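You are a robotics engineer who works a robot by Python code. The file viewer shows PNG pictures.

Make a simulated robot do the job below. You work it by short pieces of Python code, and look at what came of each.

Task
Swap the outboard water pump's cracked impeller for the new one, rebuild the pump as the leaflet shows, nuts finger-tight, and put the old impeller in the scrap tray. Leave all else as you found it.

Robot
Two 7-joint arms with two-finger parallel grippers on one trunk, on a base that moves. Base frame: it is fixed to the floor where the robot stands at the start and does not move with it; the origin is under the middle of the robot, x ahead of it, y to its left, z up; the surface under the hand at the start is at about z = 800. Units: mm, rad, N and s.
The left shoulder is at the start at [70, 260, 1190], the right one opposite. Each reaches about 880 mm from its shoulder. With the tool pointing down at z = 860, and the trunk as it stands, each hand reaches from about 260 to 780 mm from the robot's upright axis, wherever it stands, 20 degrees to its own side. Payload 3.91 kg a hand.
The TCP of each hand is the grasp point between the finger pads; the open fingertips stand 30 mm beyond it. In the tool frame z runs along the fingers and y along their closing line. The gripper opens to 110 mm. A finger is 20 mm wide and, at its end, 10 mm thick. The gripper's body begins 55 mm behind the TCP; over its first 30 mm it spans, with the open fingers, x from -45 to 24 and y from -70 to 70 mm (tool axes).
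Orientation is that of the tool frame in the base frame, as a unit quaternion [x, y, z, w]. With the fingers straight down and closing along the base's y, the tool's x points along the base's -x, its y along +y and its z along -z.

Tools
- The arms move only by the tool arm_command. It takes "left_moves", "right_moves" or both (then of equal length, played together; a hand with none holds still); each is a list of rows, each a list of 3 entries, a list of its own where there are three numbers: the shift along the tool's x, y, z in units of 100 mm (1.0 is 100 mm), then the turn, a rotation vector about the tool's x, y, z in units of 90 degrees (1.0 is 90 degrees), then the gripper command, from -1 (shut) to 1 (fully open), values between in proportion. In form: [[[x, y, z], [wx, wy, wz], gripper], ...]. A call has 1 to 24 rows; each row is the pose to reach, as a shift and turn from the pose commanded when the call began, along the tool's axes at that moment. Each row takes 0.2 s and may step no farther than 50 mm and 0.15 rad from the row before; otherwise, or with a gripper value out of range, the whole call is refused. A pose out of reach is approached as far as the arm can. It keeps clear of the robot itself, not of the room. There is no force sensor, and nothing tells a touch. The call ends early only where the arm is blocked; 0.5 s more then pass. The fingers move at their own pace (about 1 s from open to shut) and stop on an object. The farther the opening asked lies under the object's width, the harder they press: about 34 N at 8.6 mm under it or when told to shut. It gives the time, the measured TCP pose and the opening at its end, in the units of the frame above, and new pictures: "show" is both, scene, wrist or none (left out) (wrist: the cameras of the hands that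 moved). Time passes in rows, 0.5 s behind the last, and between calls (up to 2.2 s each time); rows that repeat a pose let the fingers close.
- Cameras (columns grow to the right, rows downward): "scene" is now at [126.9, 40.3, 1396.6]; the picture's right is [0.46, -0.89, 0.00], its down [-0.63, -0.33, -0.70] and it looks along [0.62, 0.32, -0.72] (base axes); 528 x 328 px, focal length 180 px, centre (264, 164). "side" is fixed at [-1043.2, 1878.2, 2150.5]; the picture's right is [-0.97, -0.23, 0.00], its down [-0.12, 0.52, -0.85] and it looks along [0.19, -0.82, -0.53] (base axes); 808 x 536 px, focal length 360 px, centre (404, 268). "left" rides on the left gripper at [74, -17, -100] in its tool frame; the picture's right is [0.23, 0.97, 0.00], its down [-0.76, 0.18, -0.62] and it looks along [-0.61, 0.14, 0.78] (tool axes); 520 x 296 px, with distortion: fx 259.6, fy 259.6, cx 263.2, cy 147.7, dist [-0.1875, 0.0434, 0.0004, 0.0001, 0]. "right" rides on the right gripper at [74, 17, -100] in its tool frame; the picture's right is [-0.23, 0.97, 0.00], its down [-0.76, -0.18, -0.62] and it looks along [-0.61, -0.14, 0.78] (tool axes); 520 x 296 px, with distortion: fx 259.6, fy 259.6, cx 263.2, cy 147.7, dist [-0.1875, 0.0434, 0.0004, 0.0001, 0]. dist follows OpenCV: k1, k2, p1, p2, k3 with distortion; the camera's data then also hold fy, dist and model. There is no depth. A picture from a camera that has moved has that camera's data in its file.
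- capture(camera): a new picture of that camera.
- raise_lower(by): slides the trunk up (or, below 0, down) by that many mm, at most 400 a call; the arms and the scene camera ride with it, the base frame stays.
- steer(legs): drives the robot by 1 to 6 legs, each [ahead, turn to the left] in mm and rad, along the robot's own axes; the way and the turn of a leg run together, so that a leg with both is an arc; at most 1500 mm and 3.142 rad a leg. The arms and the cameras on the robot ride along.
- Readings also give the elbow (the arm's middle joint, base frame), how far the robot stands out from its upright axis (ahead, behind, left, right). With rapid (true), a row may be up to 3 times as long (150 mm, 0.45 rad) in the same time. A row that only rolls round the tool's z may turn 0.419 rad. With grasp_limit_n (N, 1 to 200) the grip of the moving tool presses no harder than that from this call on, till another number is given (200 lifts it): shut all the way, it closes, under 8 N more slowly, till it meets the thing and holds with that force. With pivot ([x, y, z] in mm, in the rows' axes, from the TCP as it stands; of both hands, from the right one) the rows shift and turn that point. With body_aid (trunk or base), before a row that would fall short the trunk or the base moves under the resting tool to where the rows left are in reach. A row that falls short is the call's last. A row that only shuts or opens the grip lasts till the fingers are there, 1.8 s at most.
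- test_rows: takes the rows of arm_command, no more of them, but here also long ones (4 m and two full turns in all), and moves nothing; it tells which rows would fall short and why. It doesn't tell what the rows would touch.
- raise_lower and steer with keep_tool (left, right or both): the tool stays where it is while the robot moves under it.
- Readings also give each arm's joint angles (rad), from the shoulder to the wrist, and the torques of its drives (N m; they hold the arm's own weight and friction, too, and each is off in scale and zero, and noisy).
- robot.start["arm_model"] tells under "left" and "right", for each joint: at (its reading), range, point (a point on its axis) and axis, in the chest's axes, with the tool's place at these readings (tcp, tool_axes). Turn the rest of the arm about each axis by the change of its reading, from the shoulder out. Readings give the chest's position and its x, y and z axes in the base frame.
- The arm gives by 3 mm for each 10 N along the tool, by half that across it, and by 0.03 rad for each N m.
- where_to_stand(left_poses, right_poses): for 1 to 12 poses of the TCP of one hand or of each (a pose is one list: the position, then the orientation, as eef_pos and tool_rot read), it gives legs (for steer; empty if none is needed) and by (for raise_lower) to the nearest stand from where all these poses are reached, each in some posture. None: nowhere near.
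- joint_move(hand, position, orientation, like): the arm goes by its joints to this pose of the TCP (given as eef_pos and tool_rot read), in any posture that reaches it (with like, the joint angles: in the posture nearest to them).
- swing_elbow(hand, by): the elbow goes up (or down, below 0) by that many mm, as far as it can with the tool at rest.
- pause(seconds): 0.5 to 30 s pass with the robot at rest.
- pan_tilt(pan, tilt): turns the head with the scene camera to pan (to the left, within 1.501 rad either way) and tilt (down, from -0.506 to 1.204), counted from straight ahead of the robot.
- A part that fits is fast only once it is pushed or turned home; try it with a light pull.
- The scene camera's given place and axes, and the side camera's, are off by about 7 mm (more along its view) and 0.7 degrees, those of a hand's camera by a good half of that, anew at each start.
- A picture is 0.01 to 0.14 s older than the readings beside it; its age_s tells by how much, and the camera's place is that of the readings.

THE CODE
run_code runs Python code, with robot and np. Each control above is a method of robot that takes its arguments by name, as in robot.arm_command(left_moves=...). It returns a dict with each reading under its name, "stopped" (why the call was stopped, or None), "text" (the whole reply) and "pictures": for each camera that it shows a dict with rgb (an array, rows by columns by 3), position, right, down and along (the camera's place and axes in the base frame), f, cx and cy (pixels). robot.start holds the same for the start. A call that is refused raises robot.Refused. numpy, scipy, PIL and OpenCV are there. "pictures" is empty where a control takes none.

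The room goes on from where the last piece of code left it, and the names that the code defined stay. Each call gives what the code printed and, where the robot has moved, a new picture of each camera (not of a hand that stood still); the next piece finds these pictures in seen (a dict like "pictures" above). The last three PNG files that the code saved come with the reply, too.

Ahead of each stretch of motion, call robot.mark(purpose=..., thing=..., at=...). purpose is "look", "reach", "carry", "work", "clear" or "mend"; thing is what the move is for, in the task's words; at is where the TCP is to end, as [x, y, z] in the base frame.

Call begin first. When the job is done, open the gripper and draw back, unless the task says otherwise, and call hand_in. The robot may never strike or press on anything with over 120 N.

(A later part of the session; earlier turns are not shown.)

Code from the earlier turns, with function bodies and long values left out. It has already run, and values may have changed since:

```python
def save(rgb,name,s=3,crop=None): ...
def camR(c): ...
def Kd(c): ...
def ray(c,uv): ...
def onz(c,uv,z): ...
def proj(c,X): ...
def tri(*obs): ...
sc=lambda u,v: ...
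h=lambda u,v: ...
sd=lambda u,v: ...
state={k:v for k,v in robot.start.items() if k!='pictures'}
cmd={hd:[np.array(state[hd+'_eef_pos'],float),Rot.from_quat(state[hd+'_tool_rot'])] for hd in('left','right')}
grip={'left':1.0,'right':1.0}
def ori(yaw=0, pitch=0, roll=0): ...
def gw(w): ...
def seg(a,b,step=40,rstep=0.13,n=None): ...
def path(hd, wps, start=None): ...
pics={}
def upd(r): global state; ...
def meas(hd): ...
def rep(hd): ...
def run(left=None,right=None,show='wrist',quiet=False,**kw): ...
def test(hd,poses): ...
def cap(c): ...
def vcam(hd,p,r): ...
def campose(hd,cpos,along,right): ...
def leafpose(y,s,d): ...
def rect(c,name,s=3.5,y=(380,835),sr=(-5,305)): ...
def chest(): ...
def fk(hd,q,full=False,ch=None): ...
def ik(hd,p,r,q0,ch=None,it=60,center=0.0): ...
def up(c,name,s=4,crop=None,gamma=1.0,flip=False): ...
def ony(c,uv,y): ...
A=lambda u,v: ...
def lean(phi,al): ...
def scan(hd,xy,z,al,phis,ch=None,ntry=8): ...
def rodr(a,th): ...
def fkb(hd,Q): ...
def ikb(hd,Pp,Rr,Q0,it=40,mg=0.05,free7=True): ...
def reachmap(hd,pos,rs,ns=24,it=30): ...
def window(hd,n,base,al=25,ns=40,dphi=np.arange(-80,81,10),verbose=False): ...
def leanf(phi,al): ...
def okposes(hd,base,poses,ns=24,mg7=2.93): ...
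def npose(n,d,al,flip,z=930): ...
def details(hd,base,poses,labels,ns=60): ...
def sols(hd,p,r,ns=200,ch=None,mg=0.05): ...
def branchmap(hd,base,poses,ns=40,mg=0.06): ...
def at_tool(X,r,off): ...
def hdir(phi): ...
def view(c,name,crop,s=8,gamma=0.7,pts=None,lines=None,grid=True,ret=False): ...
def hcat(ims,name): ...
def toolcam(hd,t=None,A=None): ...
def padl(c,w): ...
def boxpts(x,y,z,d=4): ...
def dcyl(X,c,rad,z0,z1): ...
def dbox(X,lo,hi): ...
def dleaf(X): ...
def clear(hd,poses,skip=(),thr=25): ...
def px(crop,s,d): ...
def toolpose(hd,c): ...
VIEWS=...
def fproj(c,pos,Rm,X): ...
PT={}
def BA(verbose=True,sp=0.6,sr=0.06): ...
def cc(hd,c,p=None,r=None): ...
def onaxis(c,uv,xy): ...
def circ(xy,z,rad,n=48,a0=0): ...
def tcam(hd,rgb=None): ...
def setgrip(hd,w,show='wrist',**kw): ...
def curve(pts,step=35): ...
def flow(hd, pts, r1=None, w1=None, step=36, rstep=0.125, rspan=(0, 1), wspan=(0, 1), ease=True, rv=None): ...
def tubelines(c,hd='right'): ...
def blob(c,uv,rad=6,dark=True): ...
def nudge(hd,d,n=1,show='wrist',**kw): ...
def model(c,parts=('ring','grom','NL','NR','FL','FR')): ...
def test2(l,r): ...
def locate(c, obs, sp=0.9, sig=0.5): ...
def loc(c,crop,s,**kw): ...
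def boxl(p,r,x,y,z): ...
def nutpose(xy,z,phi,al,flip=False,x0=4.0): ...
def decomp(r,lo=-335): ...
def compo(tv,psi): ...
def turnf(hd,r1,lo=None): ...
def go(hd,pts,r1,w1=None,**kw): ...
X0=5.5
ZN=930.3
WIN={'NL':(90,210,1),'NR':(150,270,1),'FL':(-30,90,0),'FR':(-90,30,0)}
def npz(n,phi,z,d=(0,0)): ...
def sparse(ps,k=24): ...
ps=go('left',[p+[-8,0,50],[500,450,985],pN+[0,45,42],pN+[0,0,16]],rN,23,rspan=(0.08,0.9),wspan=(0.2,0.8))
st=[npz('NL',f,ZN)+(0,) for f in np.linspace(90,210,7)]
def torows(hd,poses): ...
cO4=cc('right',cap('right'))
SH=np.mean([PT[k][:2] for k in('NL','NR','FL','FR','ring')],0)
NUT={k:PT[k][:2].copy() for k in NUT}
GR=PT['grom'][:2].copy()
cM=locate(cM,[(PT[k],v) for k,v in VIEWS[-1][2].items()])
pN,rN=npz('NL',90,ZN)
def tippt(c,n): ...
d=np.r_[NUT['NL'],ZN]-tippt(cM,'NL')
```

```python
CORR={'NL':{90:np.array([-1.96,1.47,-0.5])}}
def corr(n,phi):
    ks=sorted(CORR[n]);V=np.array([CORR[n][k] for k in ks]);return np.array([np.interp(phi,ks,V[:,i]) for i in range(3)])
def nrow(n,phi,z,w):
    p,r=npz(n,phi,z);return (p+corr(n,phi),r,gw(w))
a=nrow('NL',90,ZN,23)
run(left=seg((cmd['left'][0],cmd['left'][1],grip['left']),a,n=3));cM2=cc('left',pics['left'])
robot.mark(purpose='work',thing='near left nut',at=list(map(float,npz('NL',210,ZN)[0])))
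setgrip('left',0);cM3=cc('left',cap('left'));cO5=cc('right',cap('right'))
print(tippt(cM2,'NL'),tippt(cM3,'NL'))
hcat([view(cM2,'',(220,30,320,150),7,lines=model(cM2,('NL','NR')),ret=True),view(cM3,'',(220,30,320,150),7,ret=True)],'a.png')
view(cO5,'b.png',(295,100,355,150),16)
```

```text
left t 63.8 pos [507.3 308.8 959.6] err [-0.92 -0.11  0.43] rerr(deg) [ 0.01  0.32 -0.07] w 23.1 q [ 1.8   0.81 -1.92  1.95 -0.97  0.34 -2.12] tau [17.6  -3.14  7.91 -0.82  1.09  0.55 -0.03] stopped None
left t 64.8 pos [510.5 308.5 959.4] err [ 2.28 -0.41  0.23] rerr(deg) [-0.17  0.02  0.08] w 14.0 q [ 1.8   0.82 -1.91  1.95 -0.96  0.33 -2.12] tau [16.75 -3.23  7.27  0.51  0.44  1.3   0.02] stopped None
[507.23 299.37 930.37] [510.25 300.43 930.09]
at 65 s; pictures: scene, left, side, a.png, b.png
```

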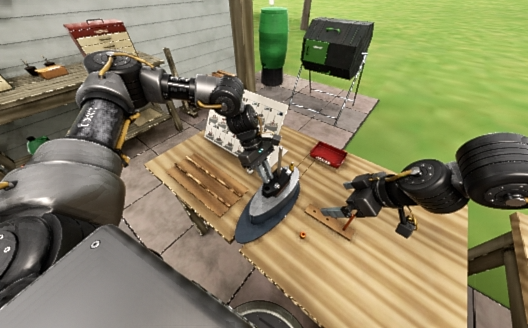

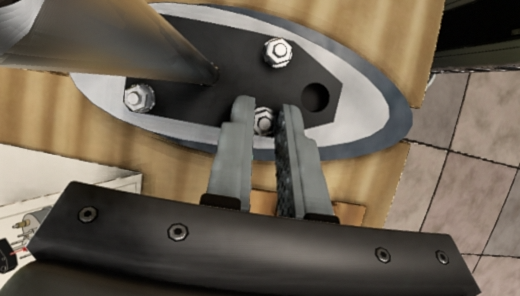

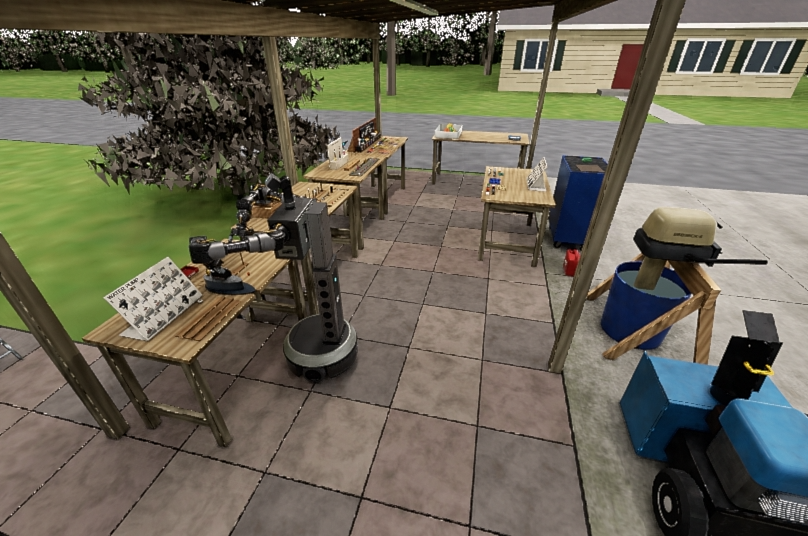

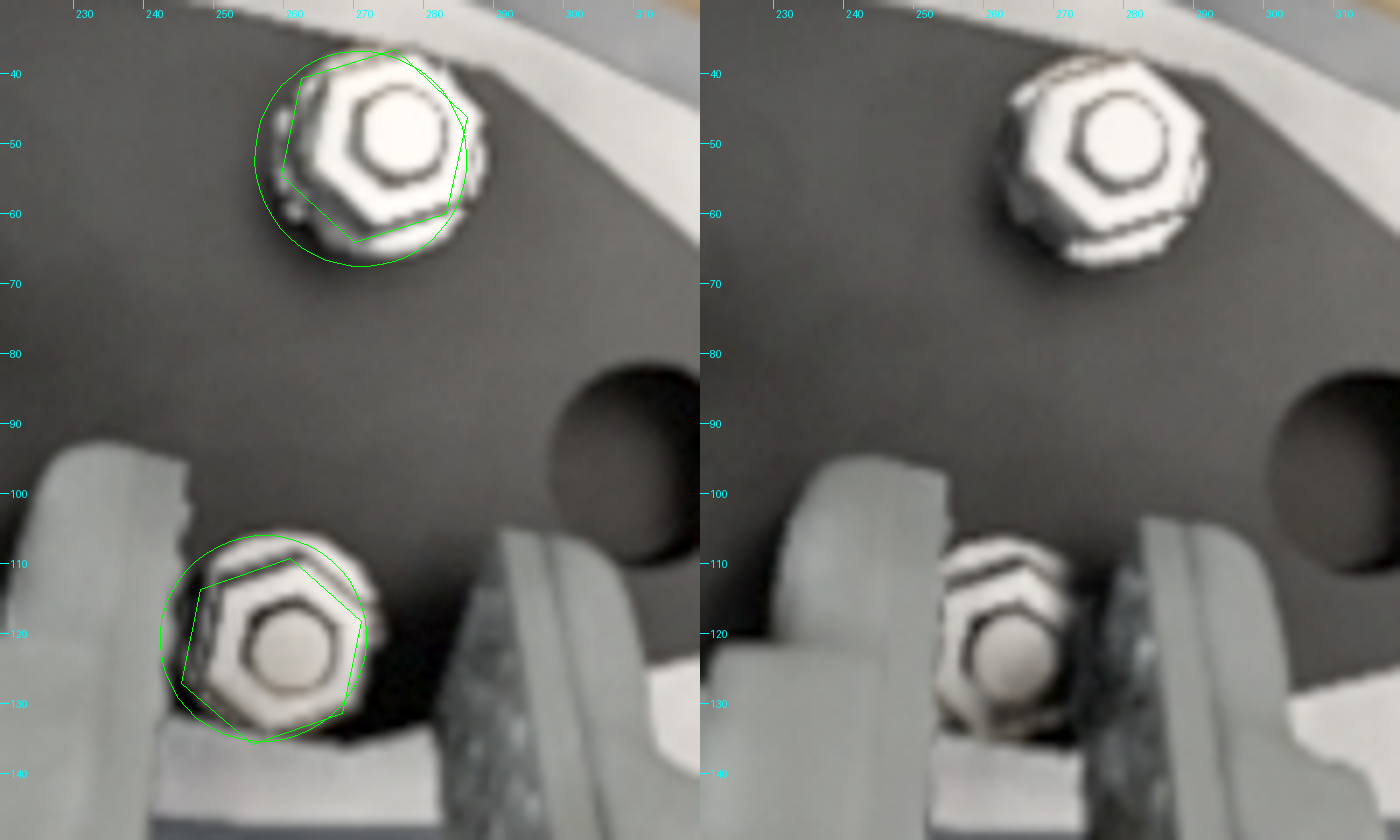

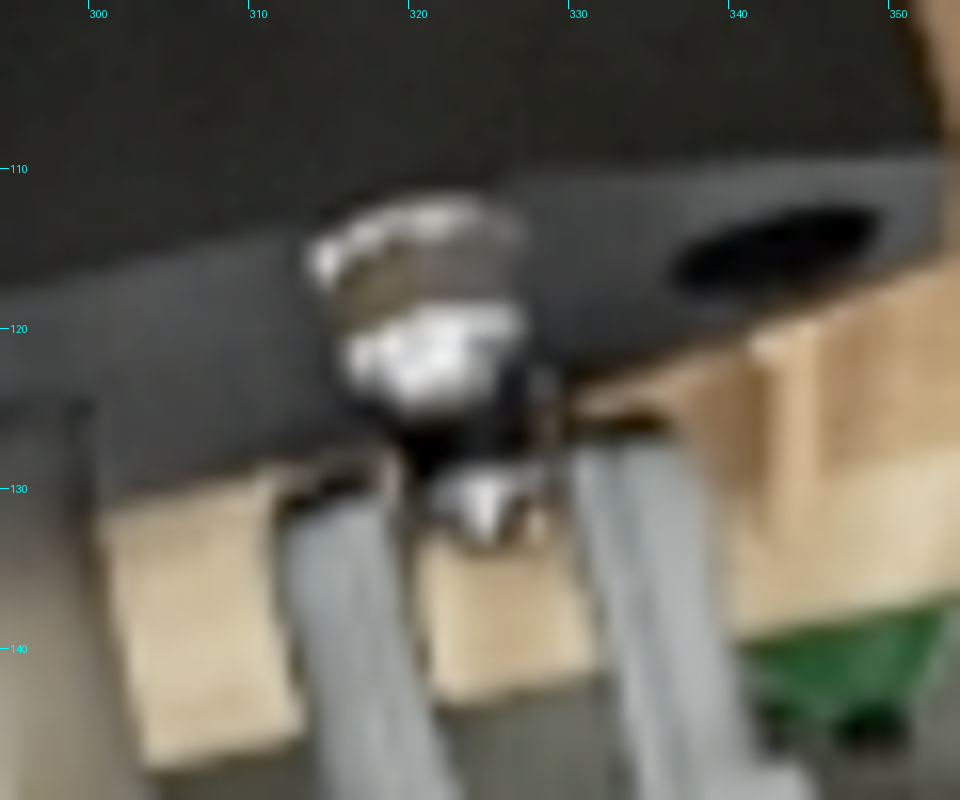

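```python
view(cM3,'a.png',(110,20,350,150),6.5,lines=model(cM3,('NL','NR','FL'))+[proj(cM3,circ(GR,926.1,8.8))])
cO5=locate(cO5,[(PT['ntr'],(352.8,109.3)),(PT['nbr'],(347.4,87.6)),(PT['NR'],(321.3,121.6)),(PT['FR'],(264.6,135.4)),(PT['FL'],(273.3,142.3))],sp=1.5)
def fingl(p,r,w): 
    return [r.apply([[10,s*w/2,0],[10,s*w/2,29.3],[-10,s*w/2,29.3],[-10,s*w/2,0]])+p for s in(-1,1)]+[r.apply([[10,s*w/2,29.3],[10,s*(w/2+9),29.3],[-10,s*(w/2+9),29.3],[-10,s*w/2,29.3]])+p for s in(-1,1)]
view(cO5,'b.png',(295,100,355,150),20,lines=[proj(cO5,l) for l in fingl(cM3['tp'],cM3['tr'],14.5)]+model(cO5,('NL',)))
view(cM3,'c.png',(240,95,300,145),20,0.5,lines=padl(tcam('left'),14))
```

```text
locate [-1.98  0.42  0.12] res [ 0.6 -0.   0.1  0.3 -0.7  0.3  0.7 -0.6 -0.4  0.1]
at 65 s; pictures: a.png, b.png, c.png
```

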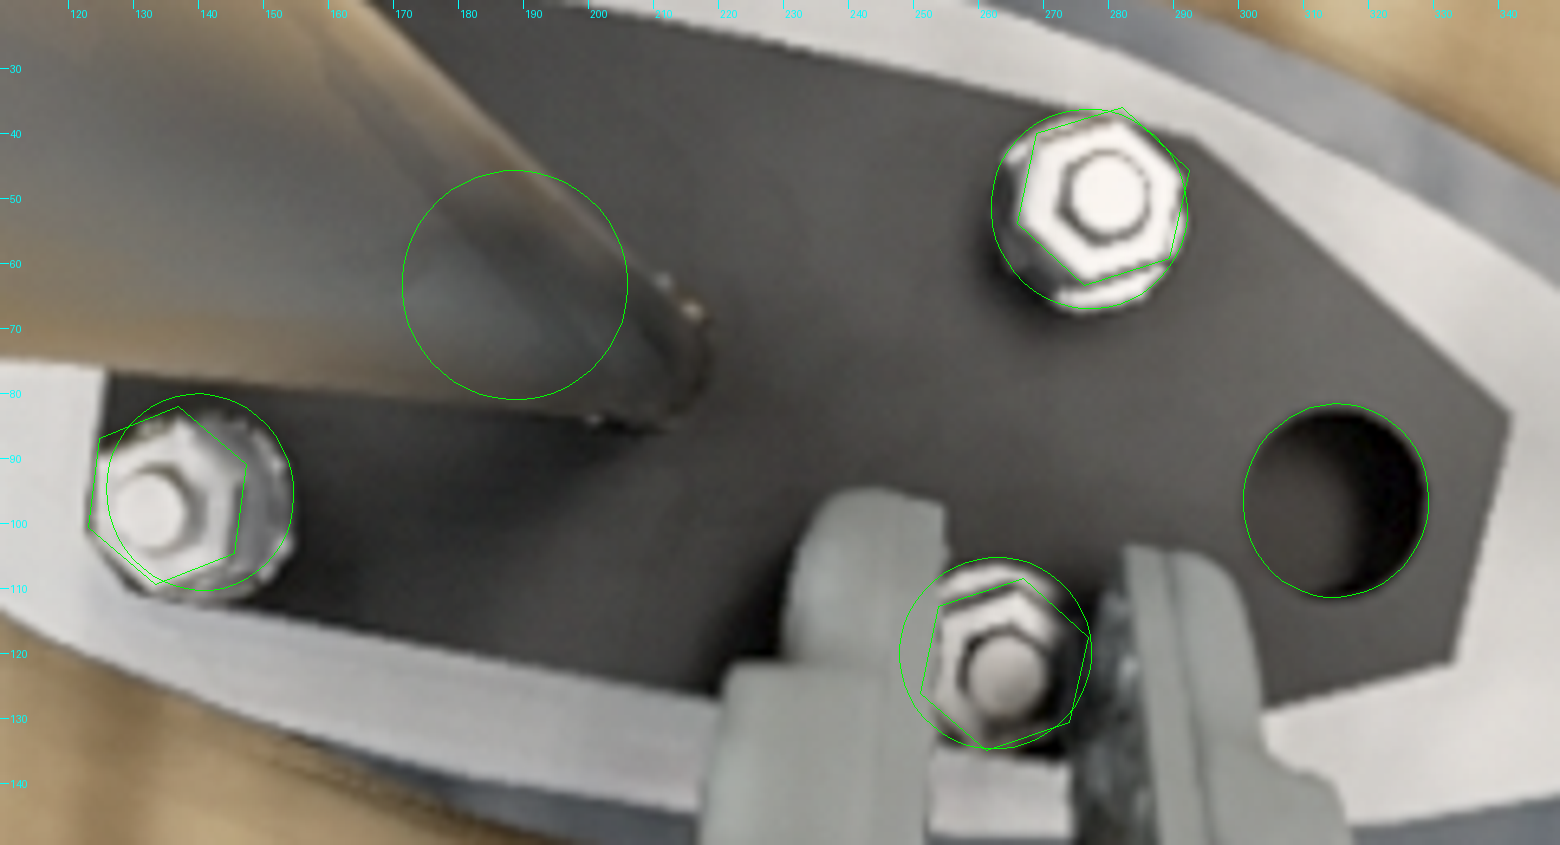

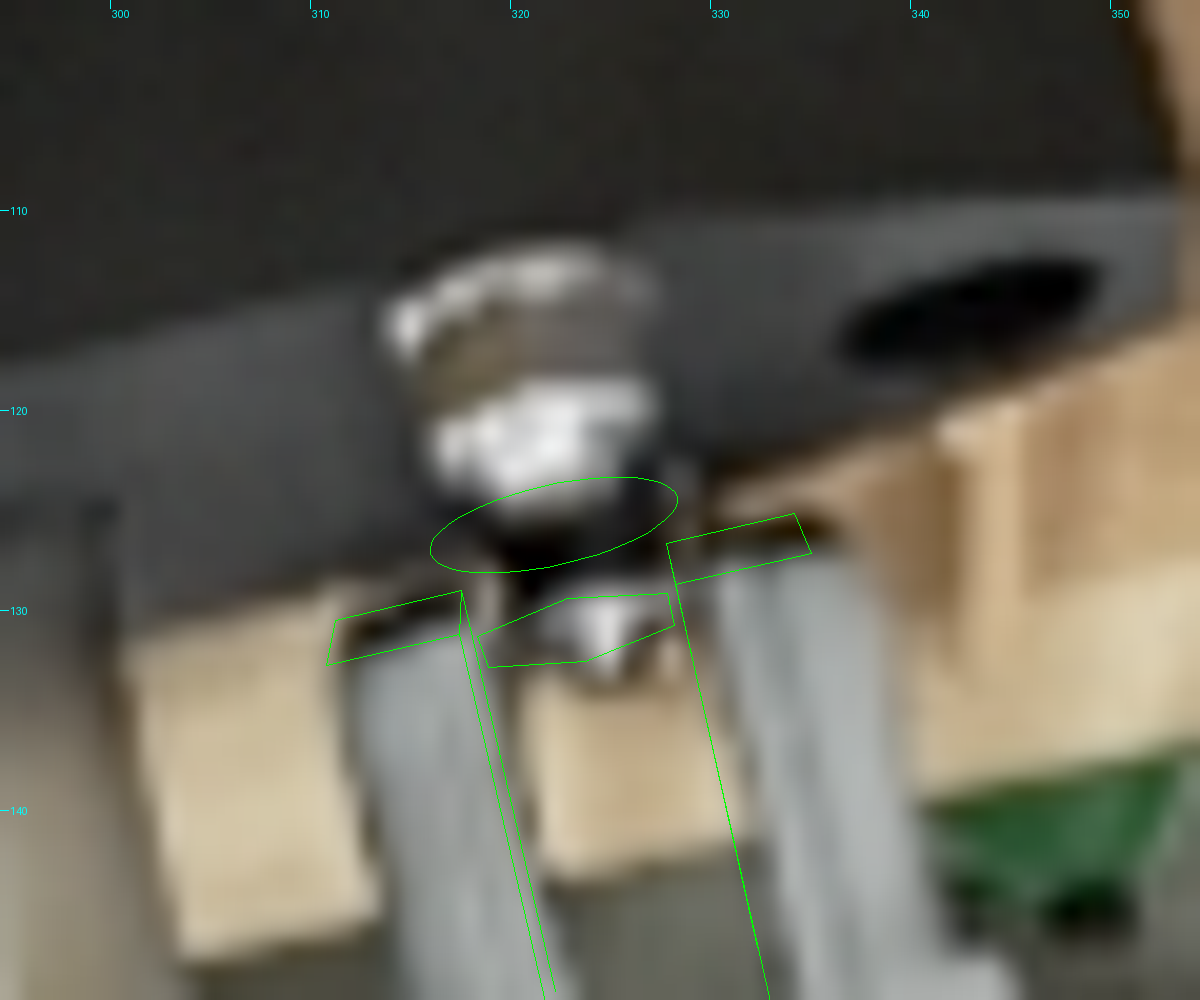

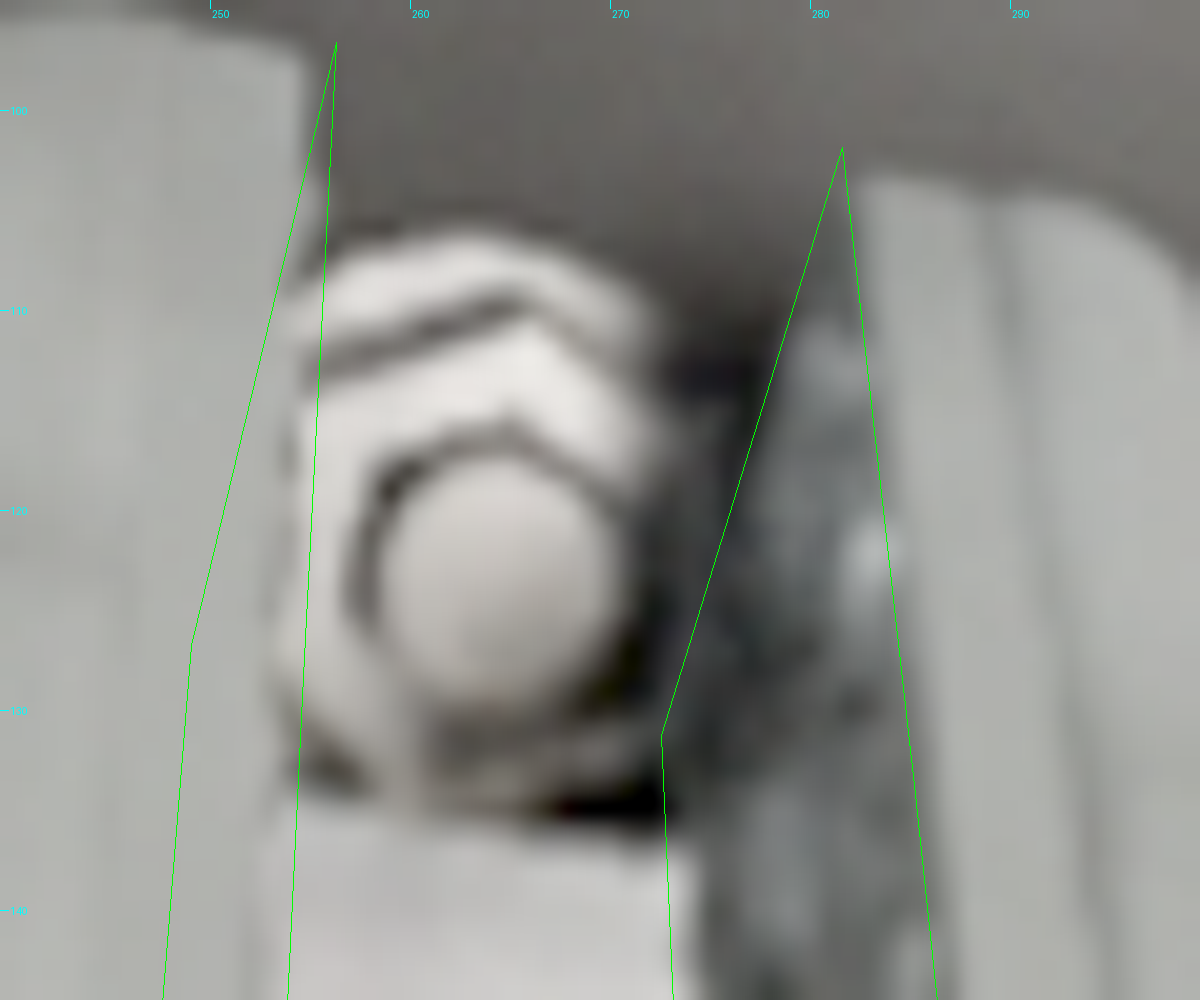

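```python
CORR['NL'][90]=np.array([-0.7,1.0,-0.5]);ZN=931.8
robot.mark(purpose='mend',thing='near left nut',at=list(map(float,npz('NL',90,ZN)[0])))
a=nrow('NL',90,ZN,20)
run(left=[(cmd['left'][0],cmd['left'][1],gw(20)),a,a,(a[0],a[1],-1)]);cM4=cc('left',cap('left'));cO6=cc('right',cap('right'))
hcat([view(cM4,'',(240,95,300,145),14,0.5,ret=True),view(cO6,'',(300,100,350,150),14,ret=True)],'a.png')
```

```text
left t 66.3 pos [509.1 308.4 961.1] err [-0.38 -0.04  0.43] rerr(deg) [-0.07 -0.2   0.21] w 14.0 q [ 1.8   0.82 -1.91  1.95 -0.96  0.33 -2.11] tau [16.75 -3.39  7.53 -0.39  0.6   1.09 -0.09] stopped None
at 66 s; pictures: scene, side, a.png
```

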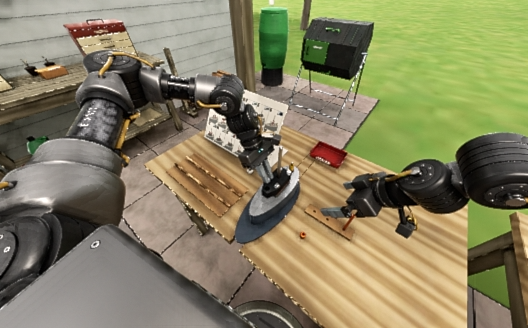

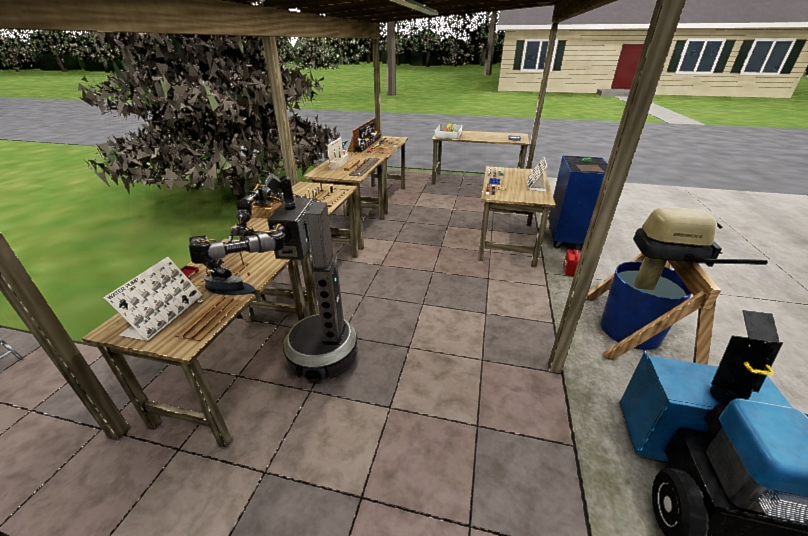

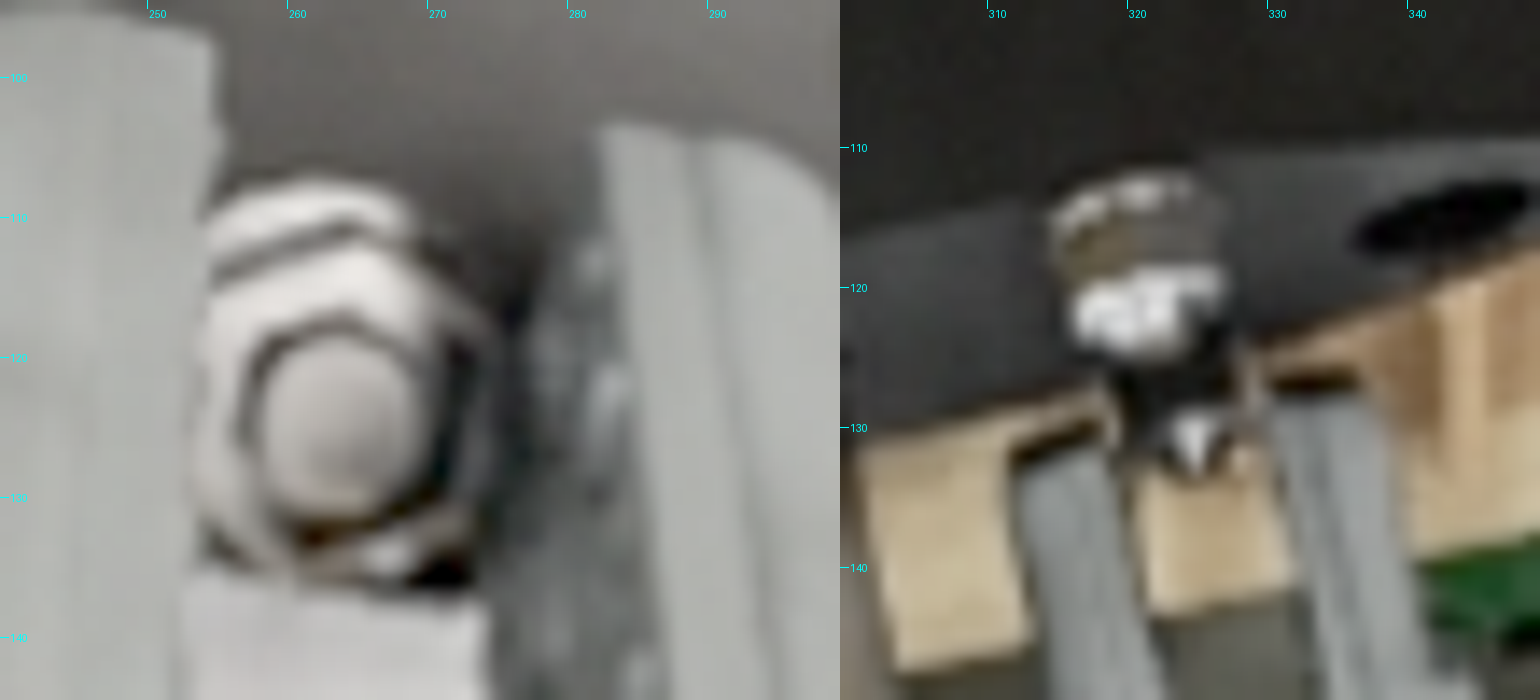

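```python
def arc(n,f0,f1,z0,z1,w,k=None):
    k=k or int(np.ceil(abs(f1-f0)/8.58))
    return [nrow(n,f0+(f1-f0)*i/k,z0+(z1-z0)*i/k,w) for i in range(1,k+1)]
CORR['NL'][210]=np.array([0,0,-0.3])
robot.mark(purpose='work',thing='near left nut',at=list(map(float,npz('NL',210,ZN)[0])))
run(left=arc('NL',90,150,ZN,ZN,0));cM5=cc('left',pics['left'])
hcat([view(cM4,'',(220,60,320,160),7,0.6,ret=True),view(cM5,'',(220,60,320,160),7,0.6,ret=True)],'a.png')
```

```text
left t 68.2 pos [502.9 303.3 962.4] err [ 0.17 -0.53  1.63] rerr(deg) [-0.11 -0.17  0.36] w 14.0 q [ 1.78  0.83 -1.87  2.29 -1.03 -0.29 -0.87] tau [14.09 -3.56  6.24  0.29  0.68  0.69  0.  ] stopped None
at 68 s; pictures: scene, left, side, a.png
```

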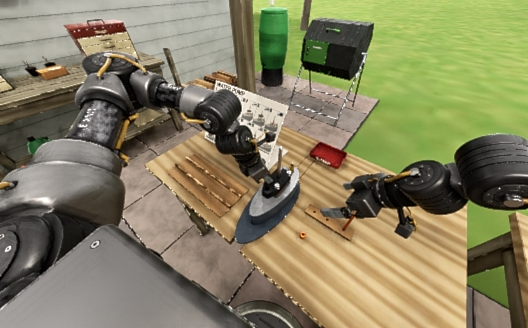

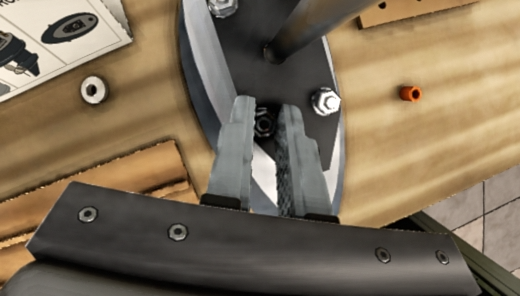

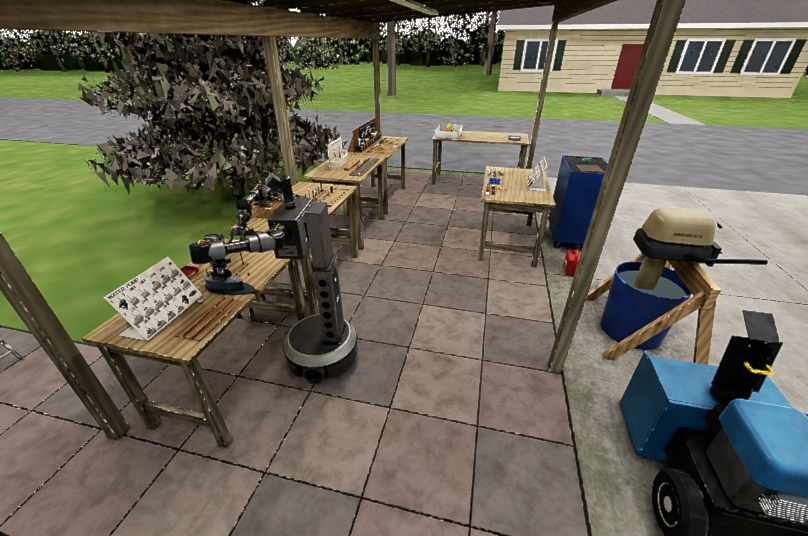

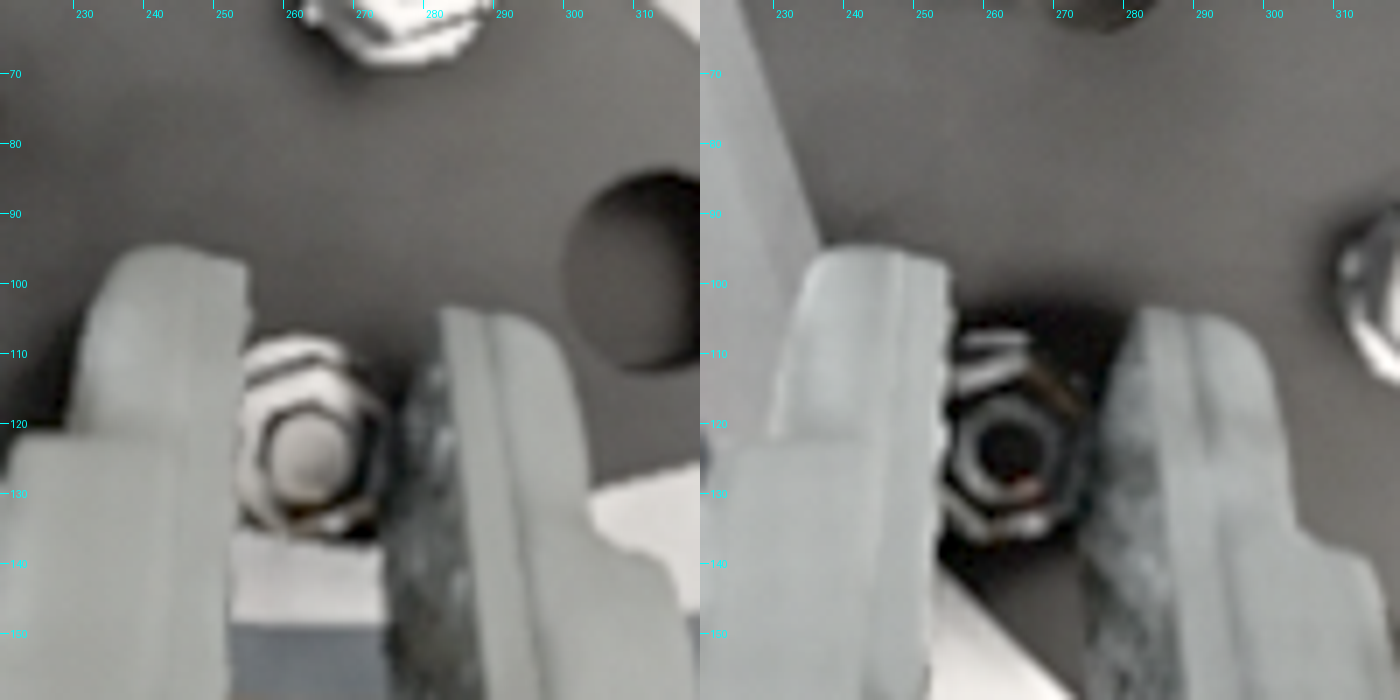

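```python
run(left=arc('NL',150,180,ZN,ZN+.1,0));cM6=cc('left',pics['left'])
run(left=arc('NL',180,210,ZN+.1,ZN+.2,0));cM7=cc('left',pics['left']);cO7=cc('right',cap('right'))
hcat([view(cM6,'',(220,60,320,160),7,0.6,ret=True),view(cM7,'',(220,60,320,160),7,0.6,ret=True)],'a.png')
view(cO7,'b.png',(245,85,395,215),8)
```

```text
left t 69.4 pos [502.2 299.5 960.5] err [ 0.4   0.02 -0.42] rerr(deg) [-0.14 -0.46  0.09] w 14.0 q [ 1.85  0.61 -1.95  2.36 -1.24 -0.45 -0.04] tau [17.29 -2.32  6.36 -1.58  0.11 -0.15 -0.1 ] stopped None
left t 70.7 pos [502.8 295.3 961.1] err [-0.28  0.17  0.03] rerr(deg) [-0.01 -0.23  0.21] w 14.0 q [ 1.99  0.32 -2.15  2.31 -1.28 -0.34  0.71] tau [18.31 -0.59  5.51 -1.2  -1.24 -0.2  -0.1 ] stopped None
at 71 s; pictures: scene, left, side, a.png, b.png
```

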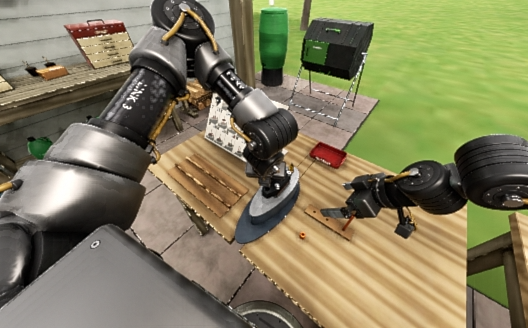

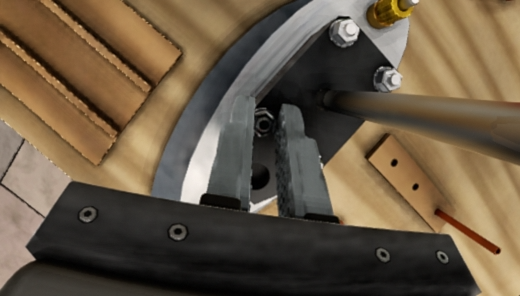

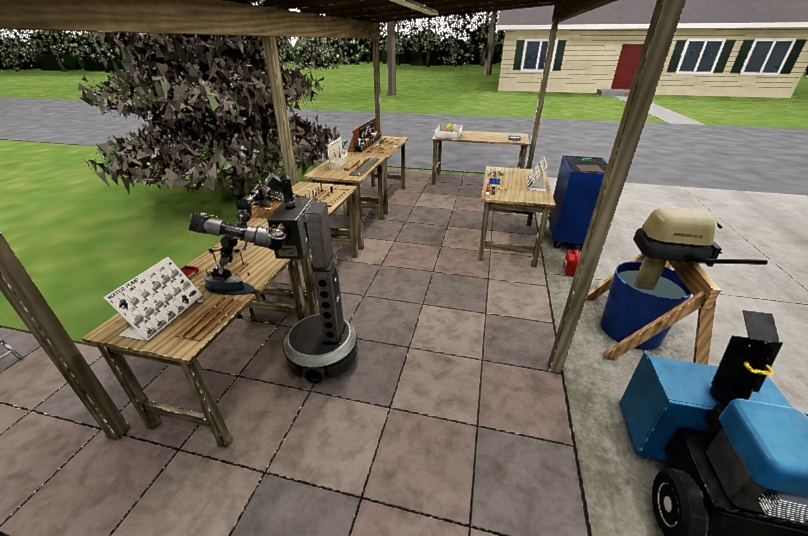

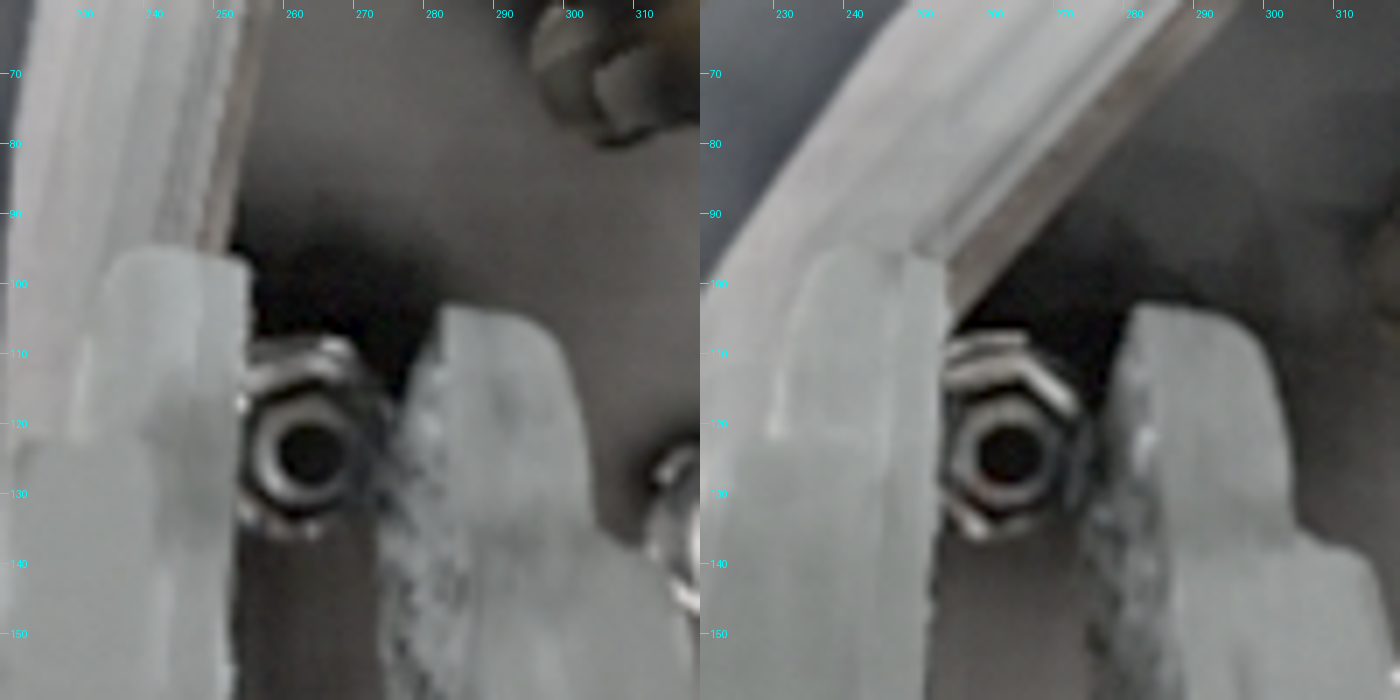

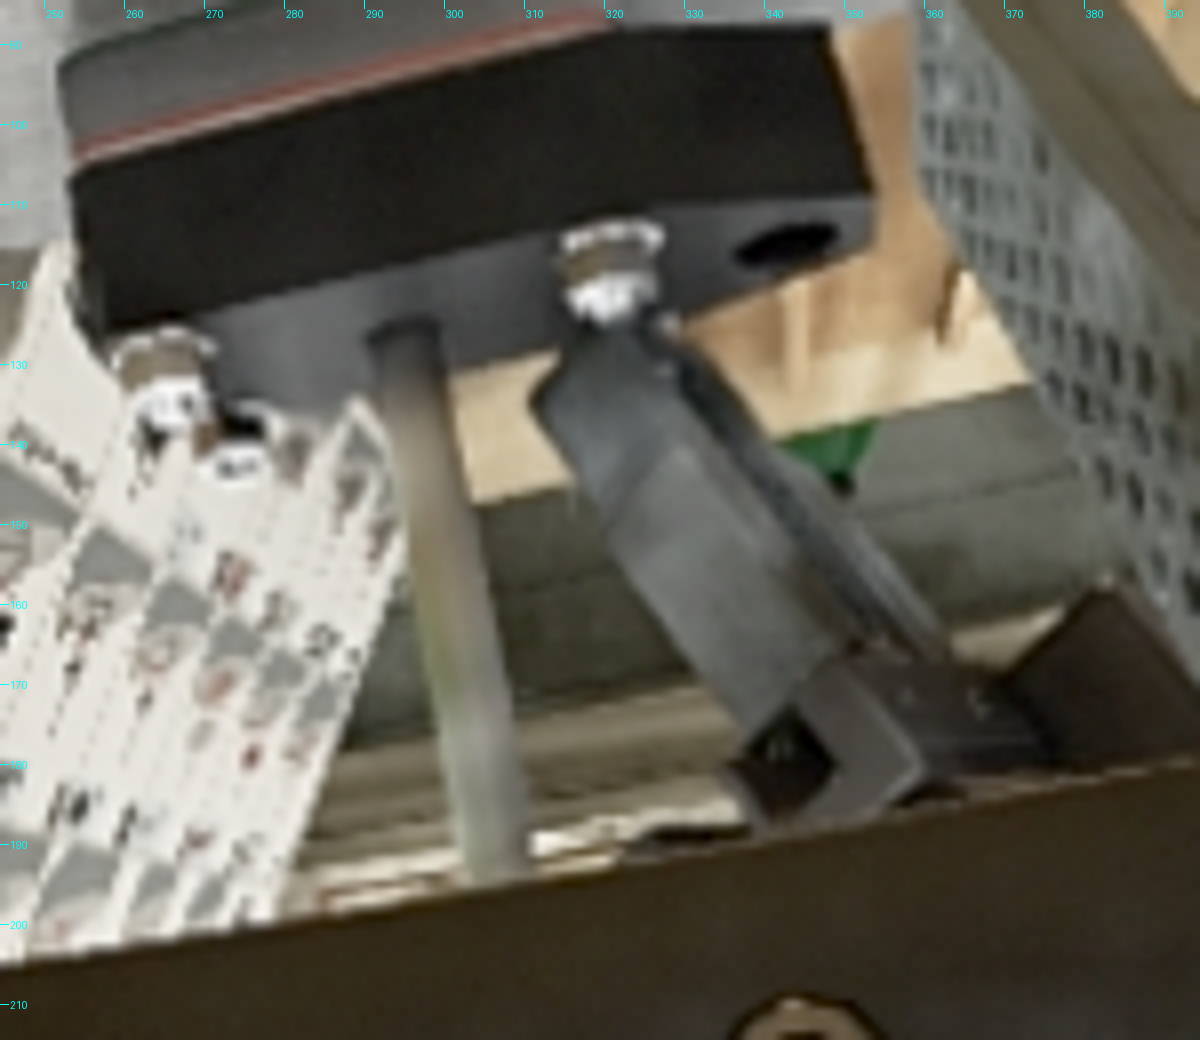

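```python
def hold(hd,w): return [(cmd[hd][0],cmd[hd][1],gw(w))]
ZN=931.3
run(left=hold('left',22)+arc('NL',210,90,ZN+.7,ZN+.4,22));cM8=cc('left',cap('left'));cO8=cc('right',cap('right'))
hcat([view(cM2,'',(230,90,300,150),10,0.6,ret=True),view(cM8,'',(230,90,300,150),10,0.6,ret=True)],'a.png')
hcat([view(cO4,'',(308,105,340,145),22,ret=True),view(cO8,'',(308,105,340,145),22,ret=True)],'b.png')
```

```text
left t 74.3 pos [509.1 308.1 961.3] err [-0.38 -0.34  0.73] rerr(deg) [-0.17 -0.18 -0.04] w 21.7 q [ 1.86  0.8  -2.03  1.95 -0.88  0.35 -2.11] tau [18.12 -3.49  7.67 -1.58  0.93  0.6  -0.08] stopped None
at 74 s; pictures: scene, left, side, a.png, b.png
```

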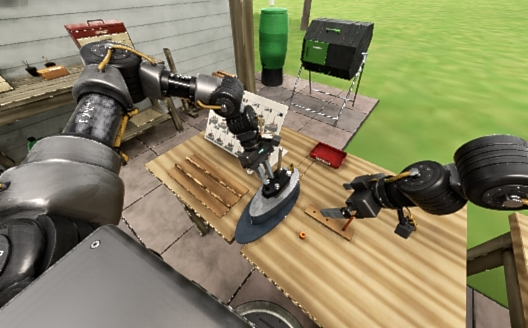

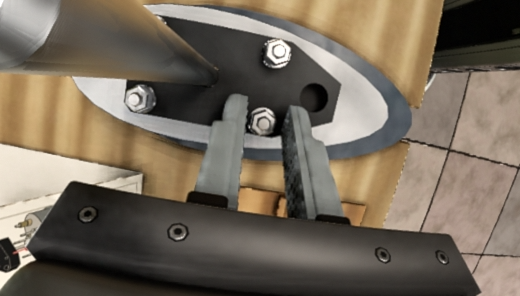

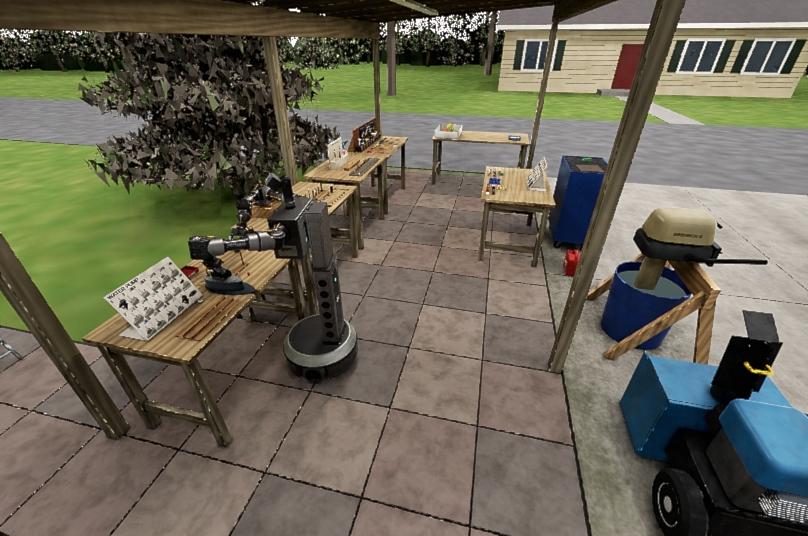

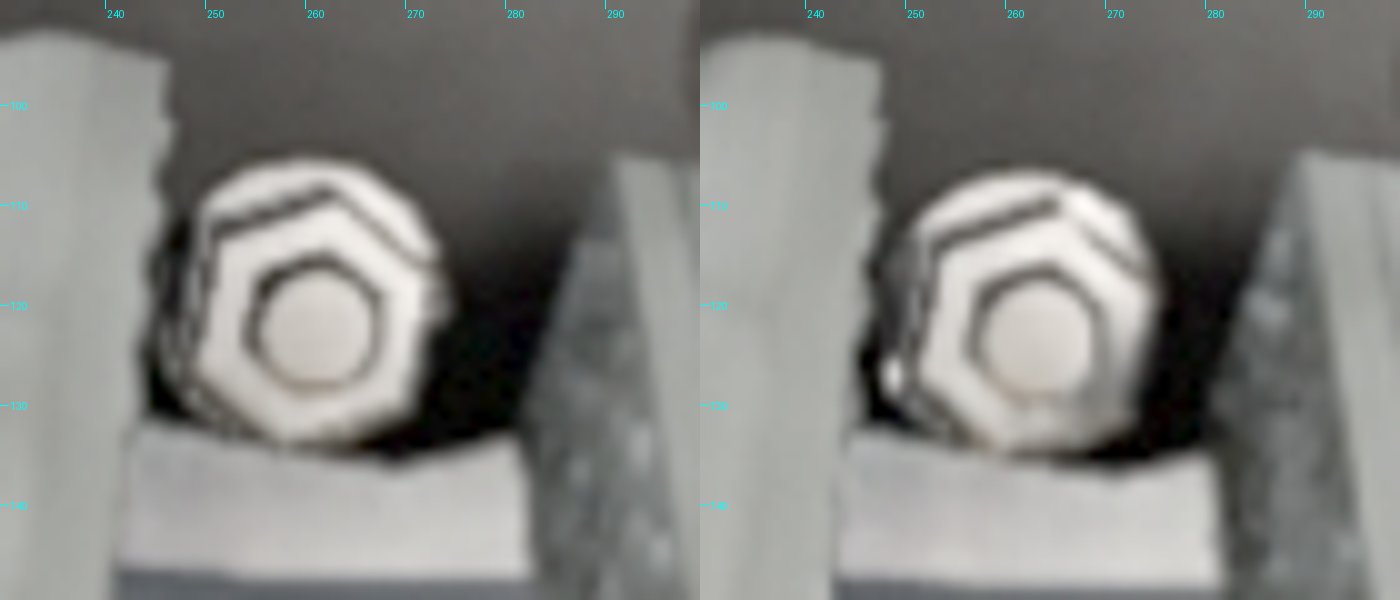

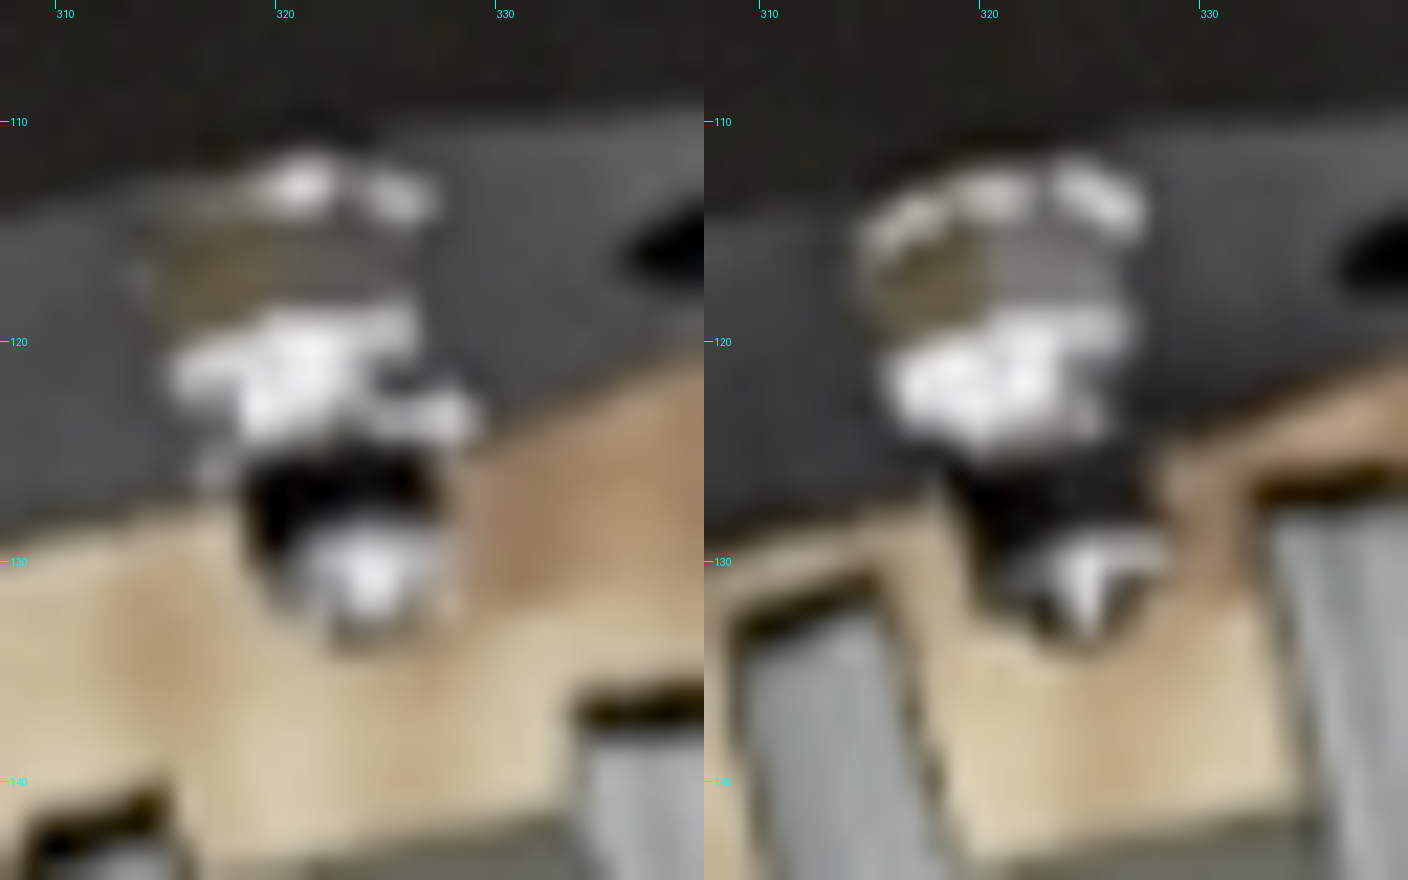

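```python
def stroke(n,z0,z1,cw=False,show='wrist'):
    a,b,_=WIN[n]
    if cw: a,b=b,a
    run(left=hold('left',0)+arc(n,a,b,z0,z1,0),show=show);c=cc('left',pics['left'])
    print('   tip',tippt(c,n),'cmd z',z1);return c
cM9=stroke('NL',ZN+.4,ZN+4);cO9=cc('right',cap('right'))
hcat([view(cO7,'',(300,105,350,165),14,ret=True),view(cO9,'',(300,105,350,165),14,ret=True)],'a.png')
```

```text
left t 78.4 pos [502.8 294.2 962.5] err [-0.28 -0.93 -1.87] rerr(deg) [-0.13  0.22  0.21] w 13.7 q [ 1.99  0.32 -2.14  2.31 -1.28 -0.33  0.7 ] tau [21.42 -1.31  7.93 -2.58 -1.08 -1.4  -0.08] stopped None
   tip [508.36 297.68 932.34] cmd z 935.3
at 78 s; pictures: scene, left, side, a.png
```

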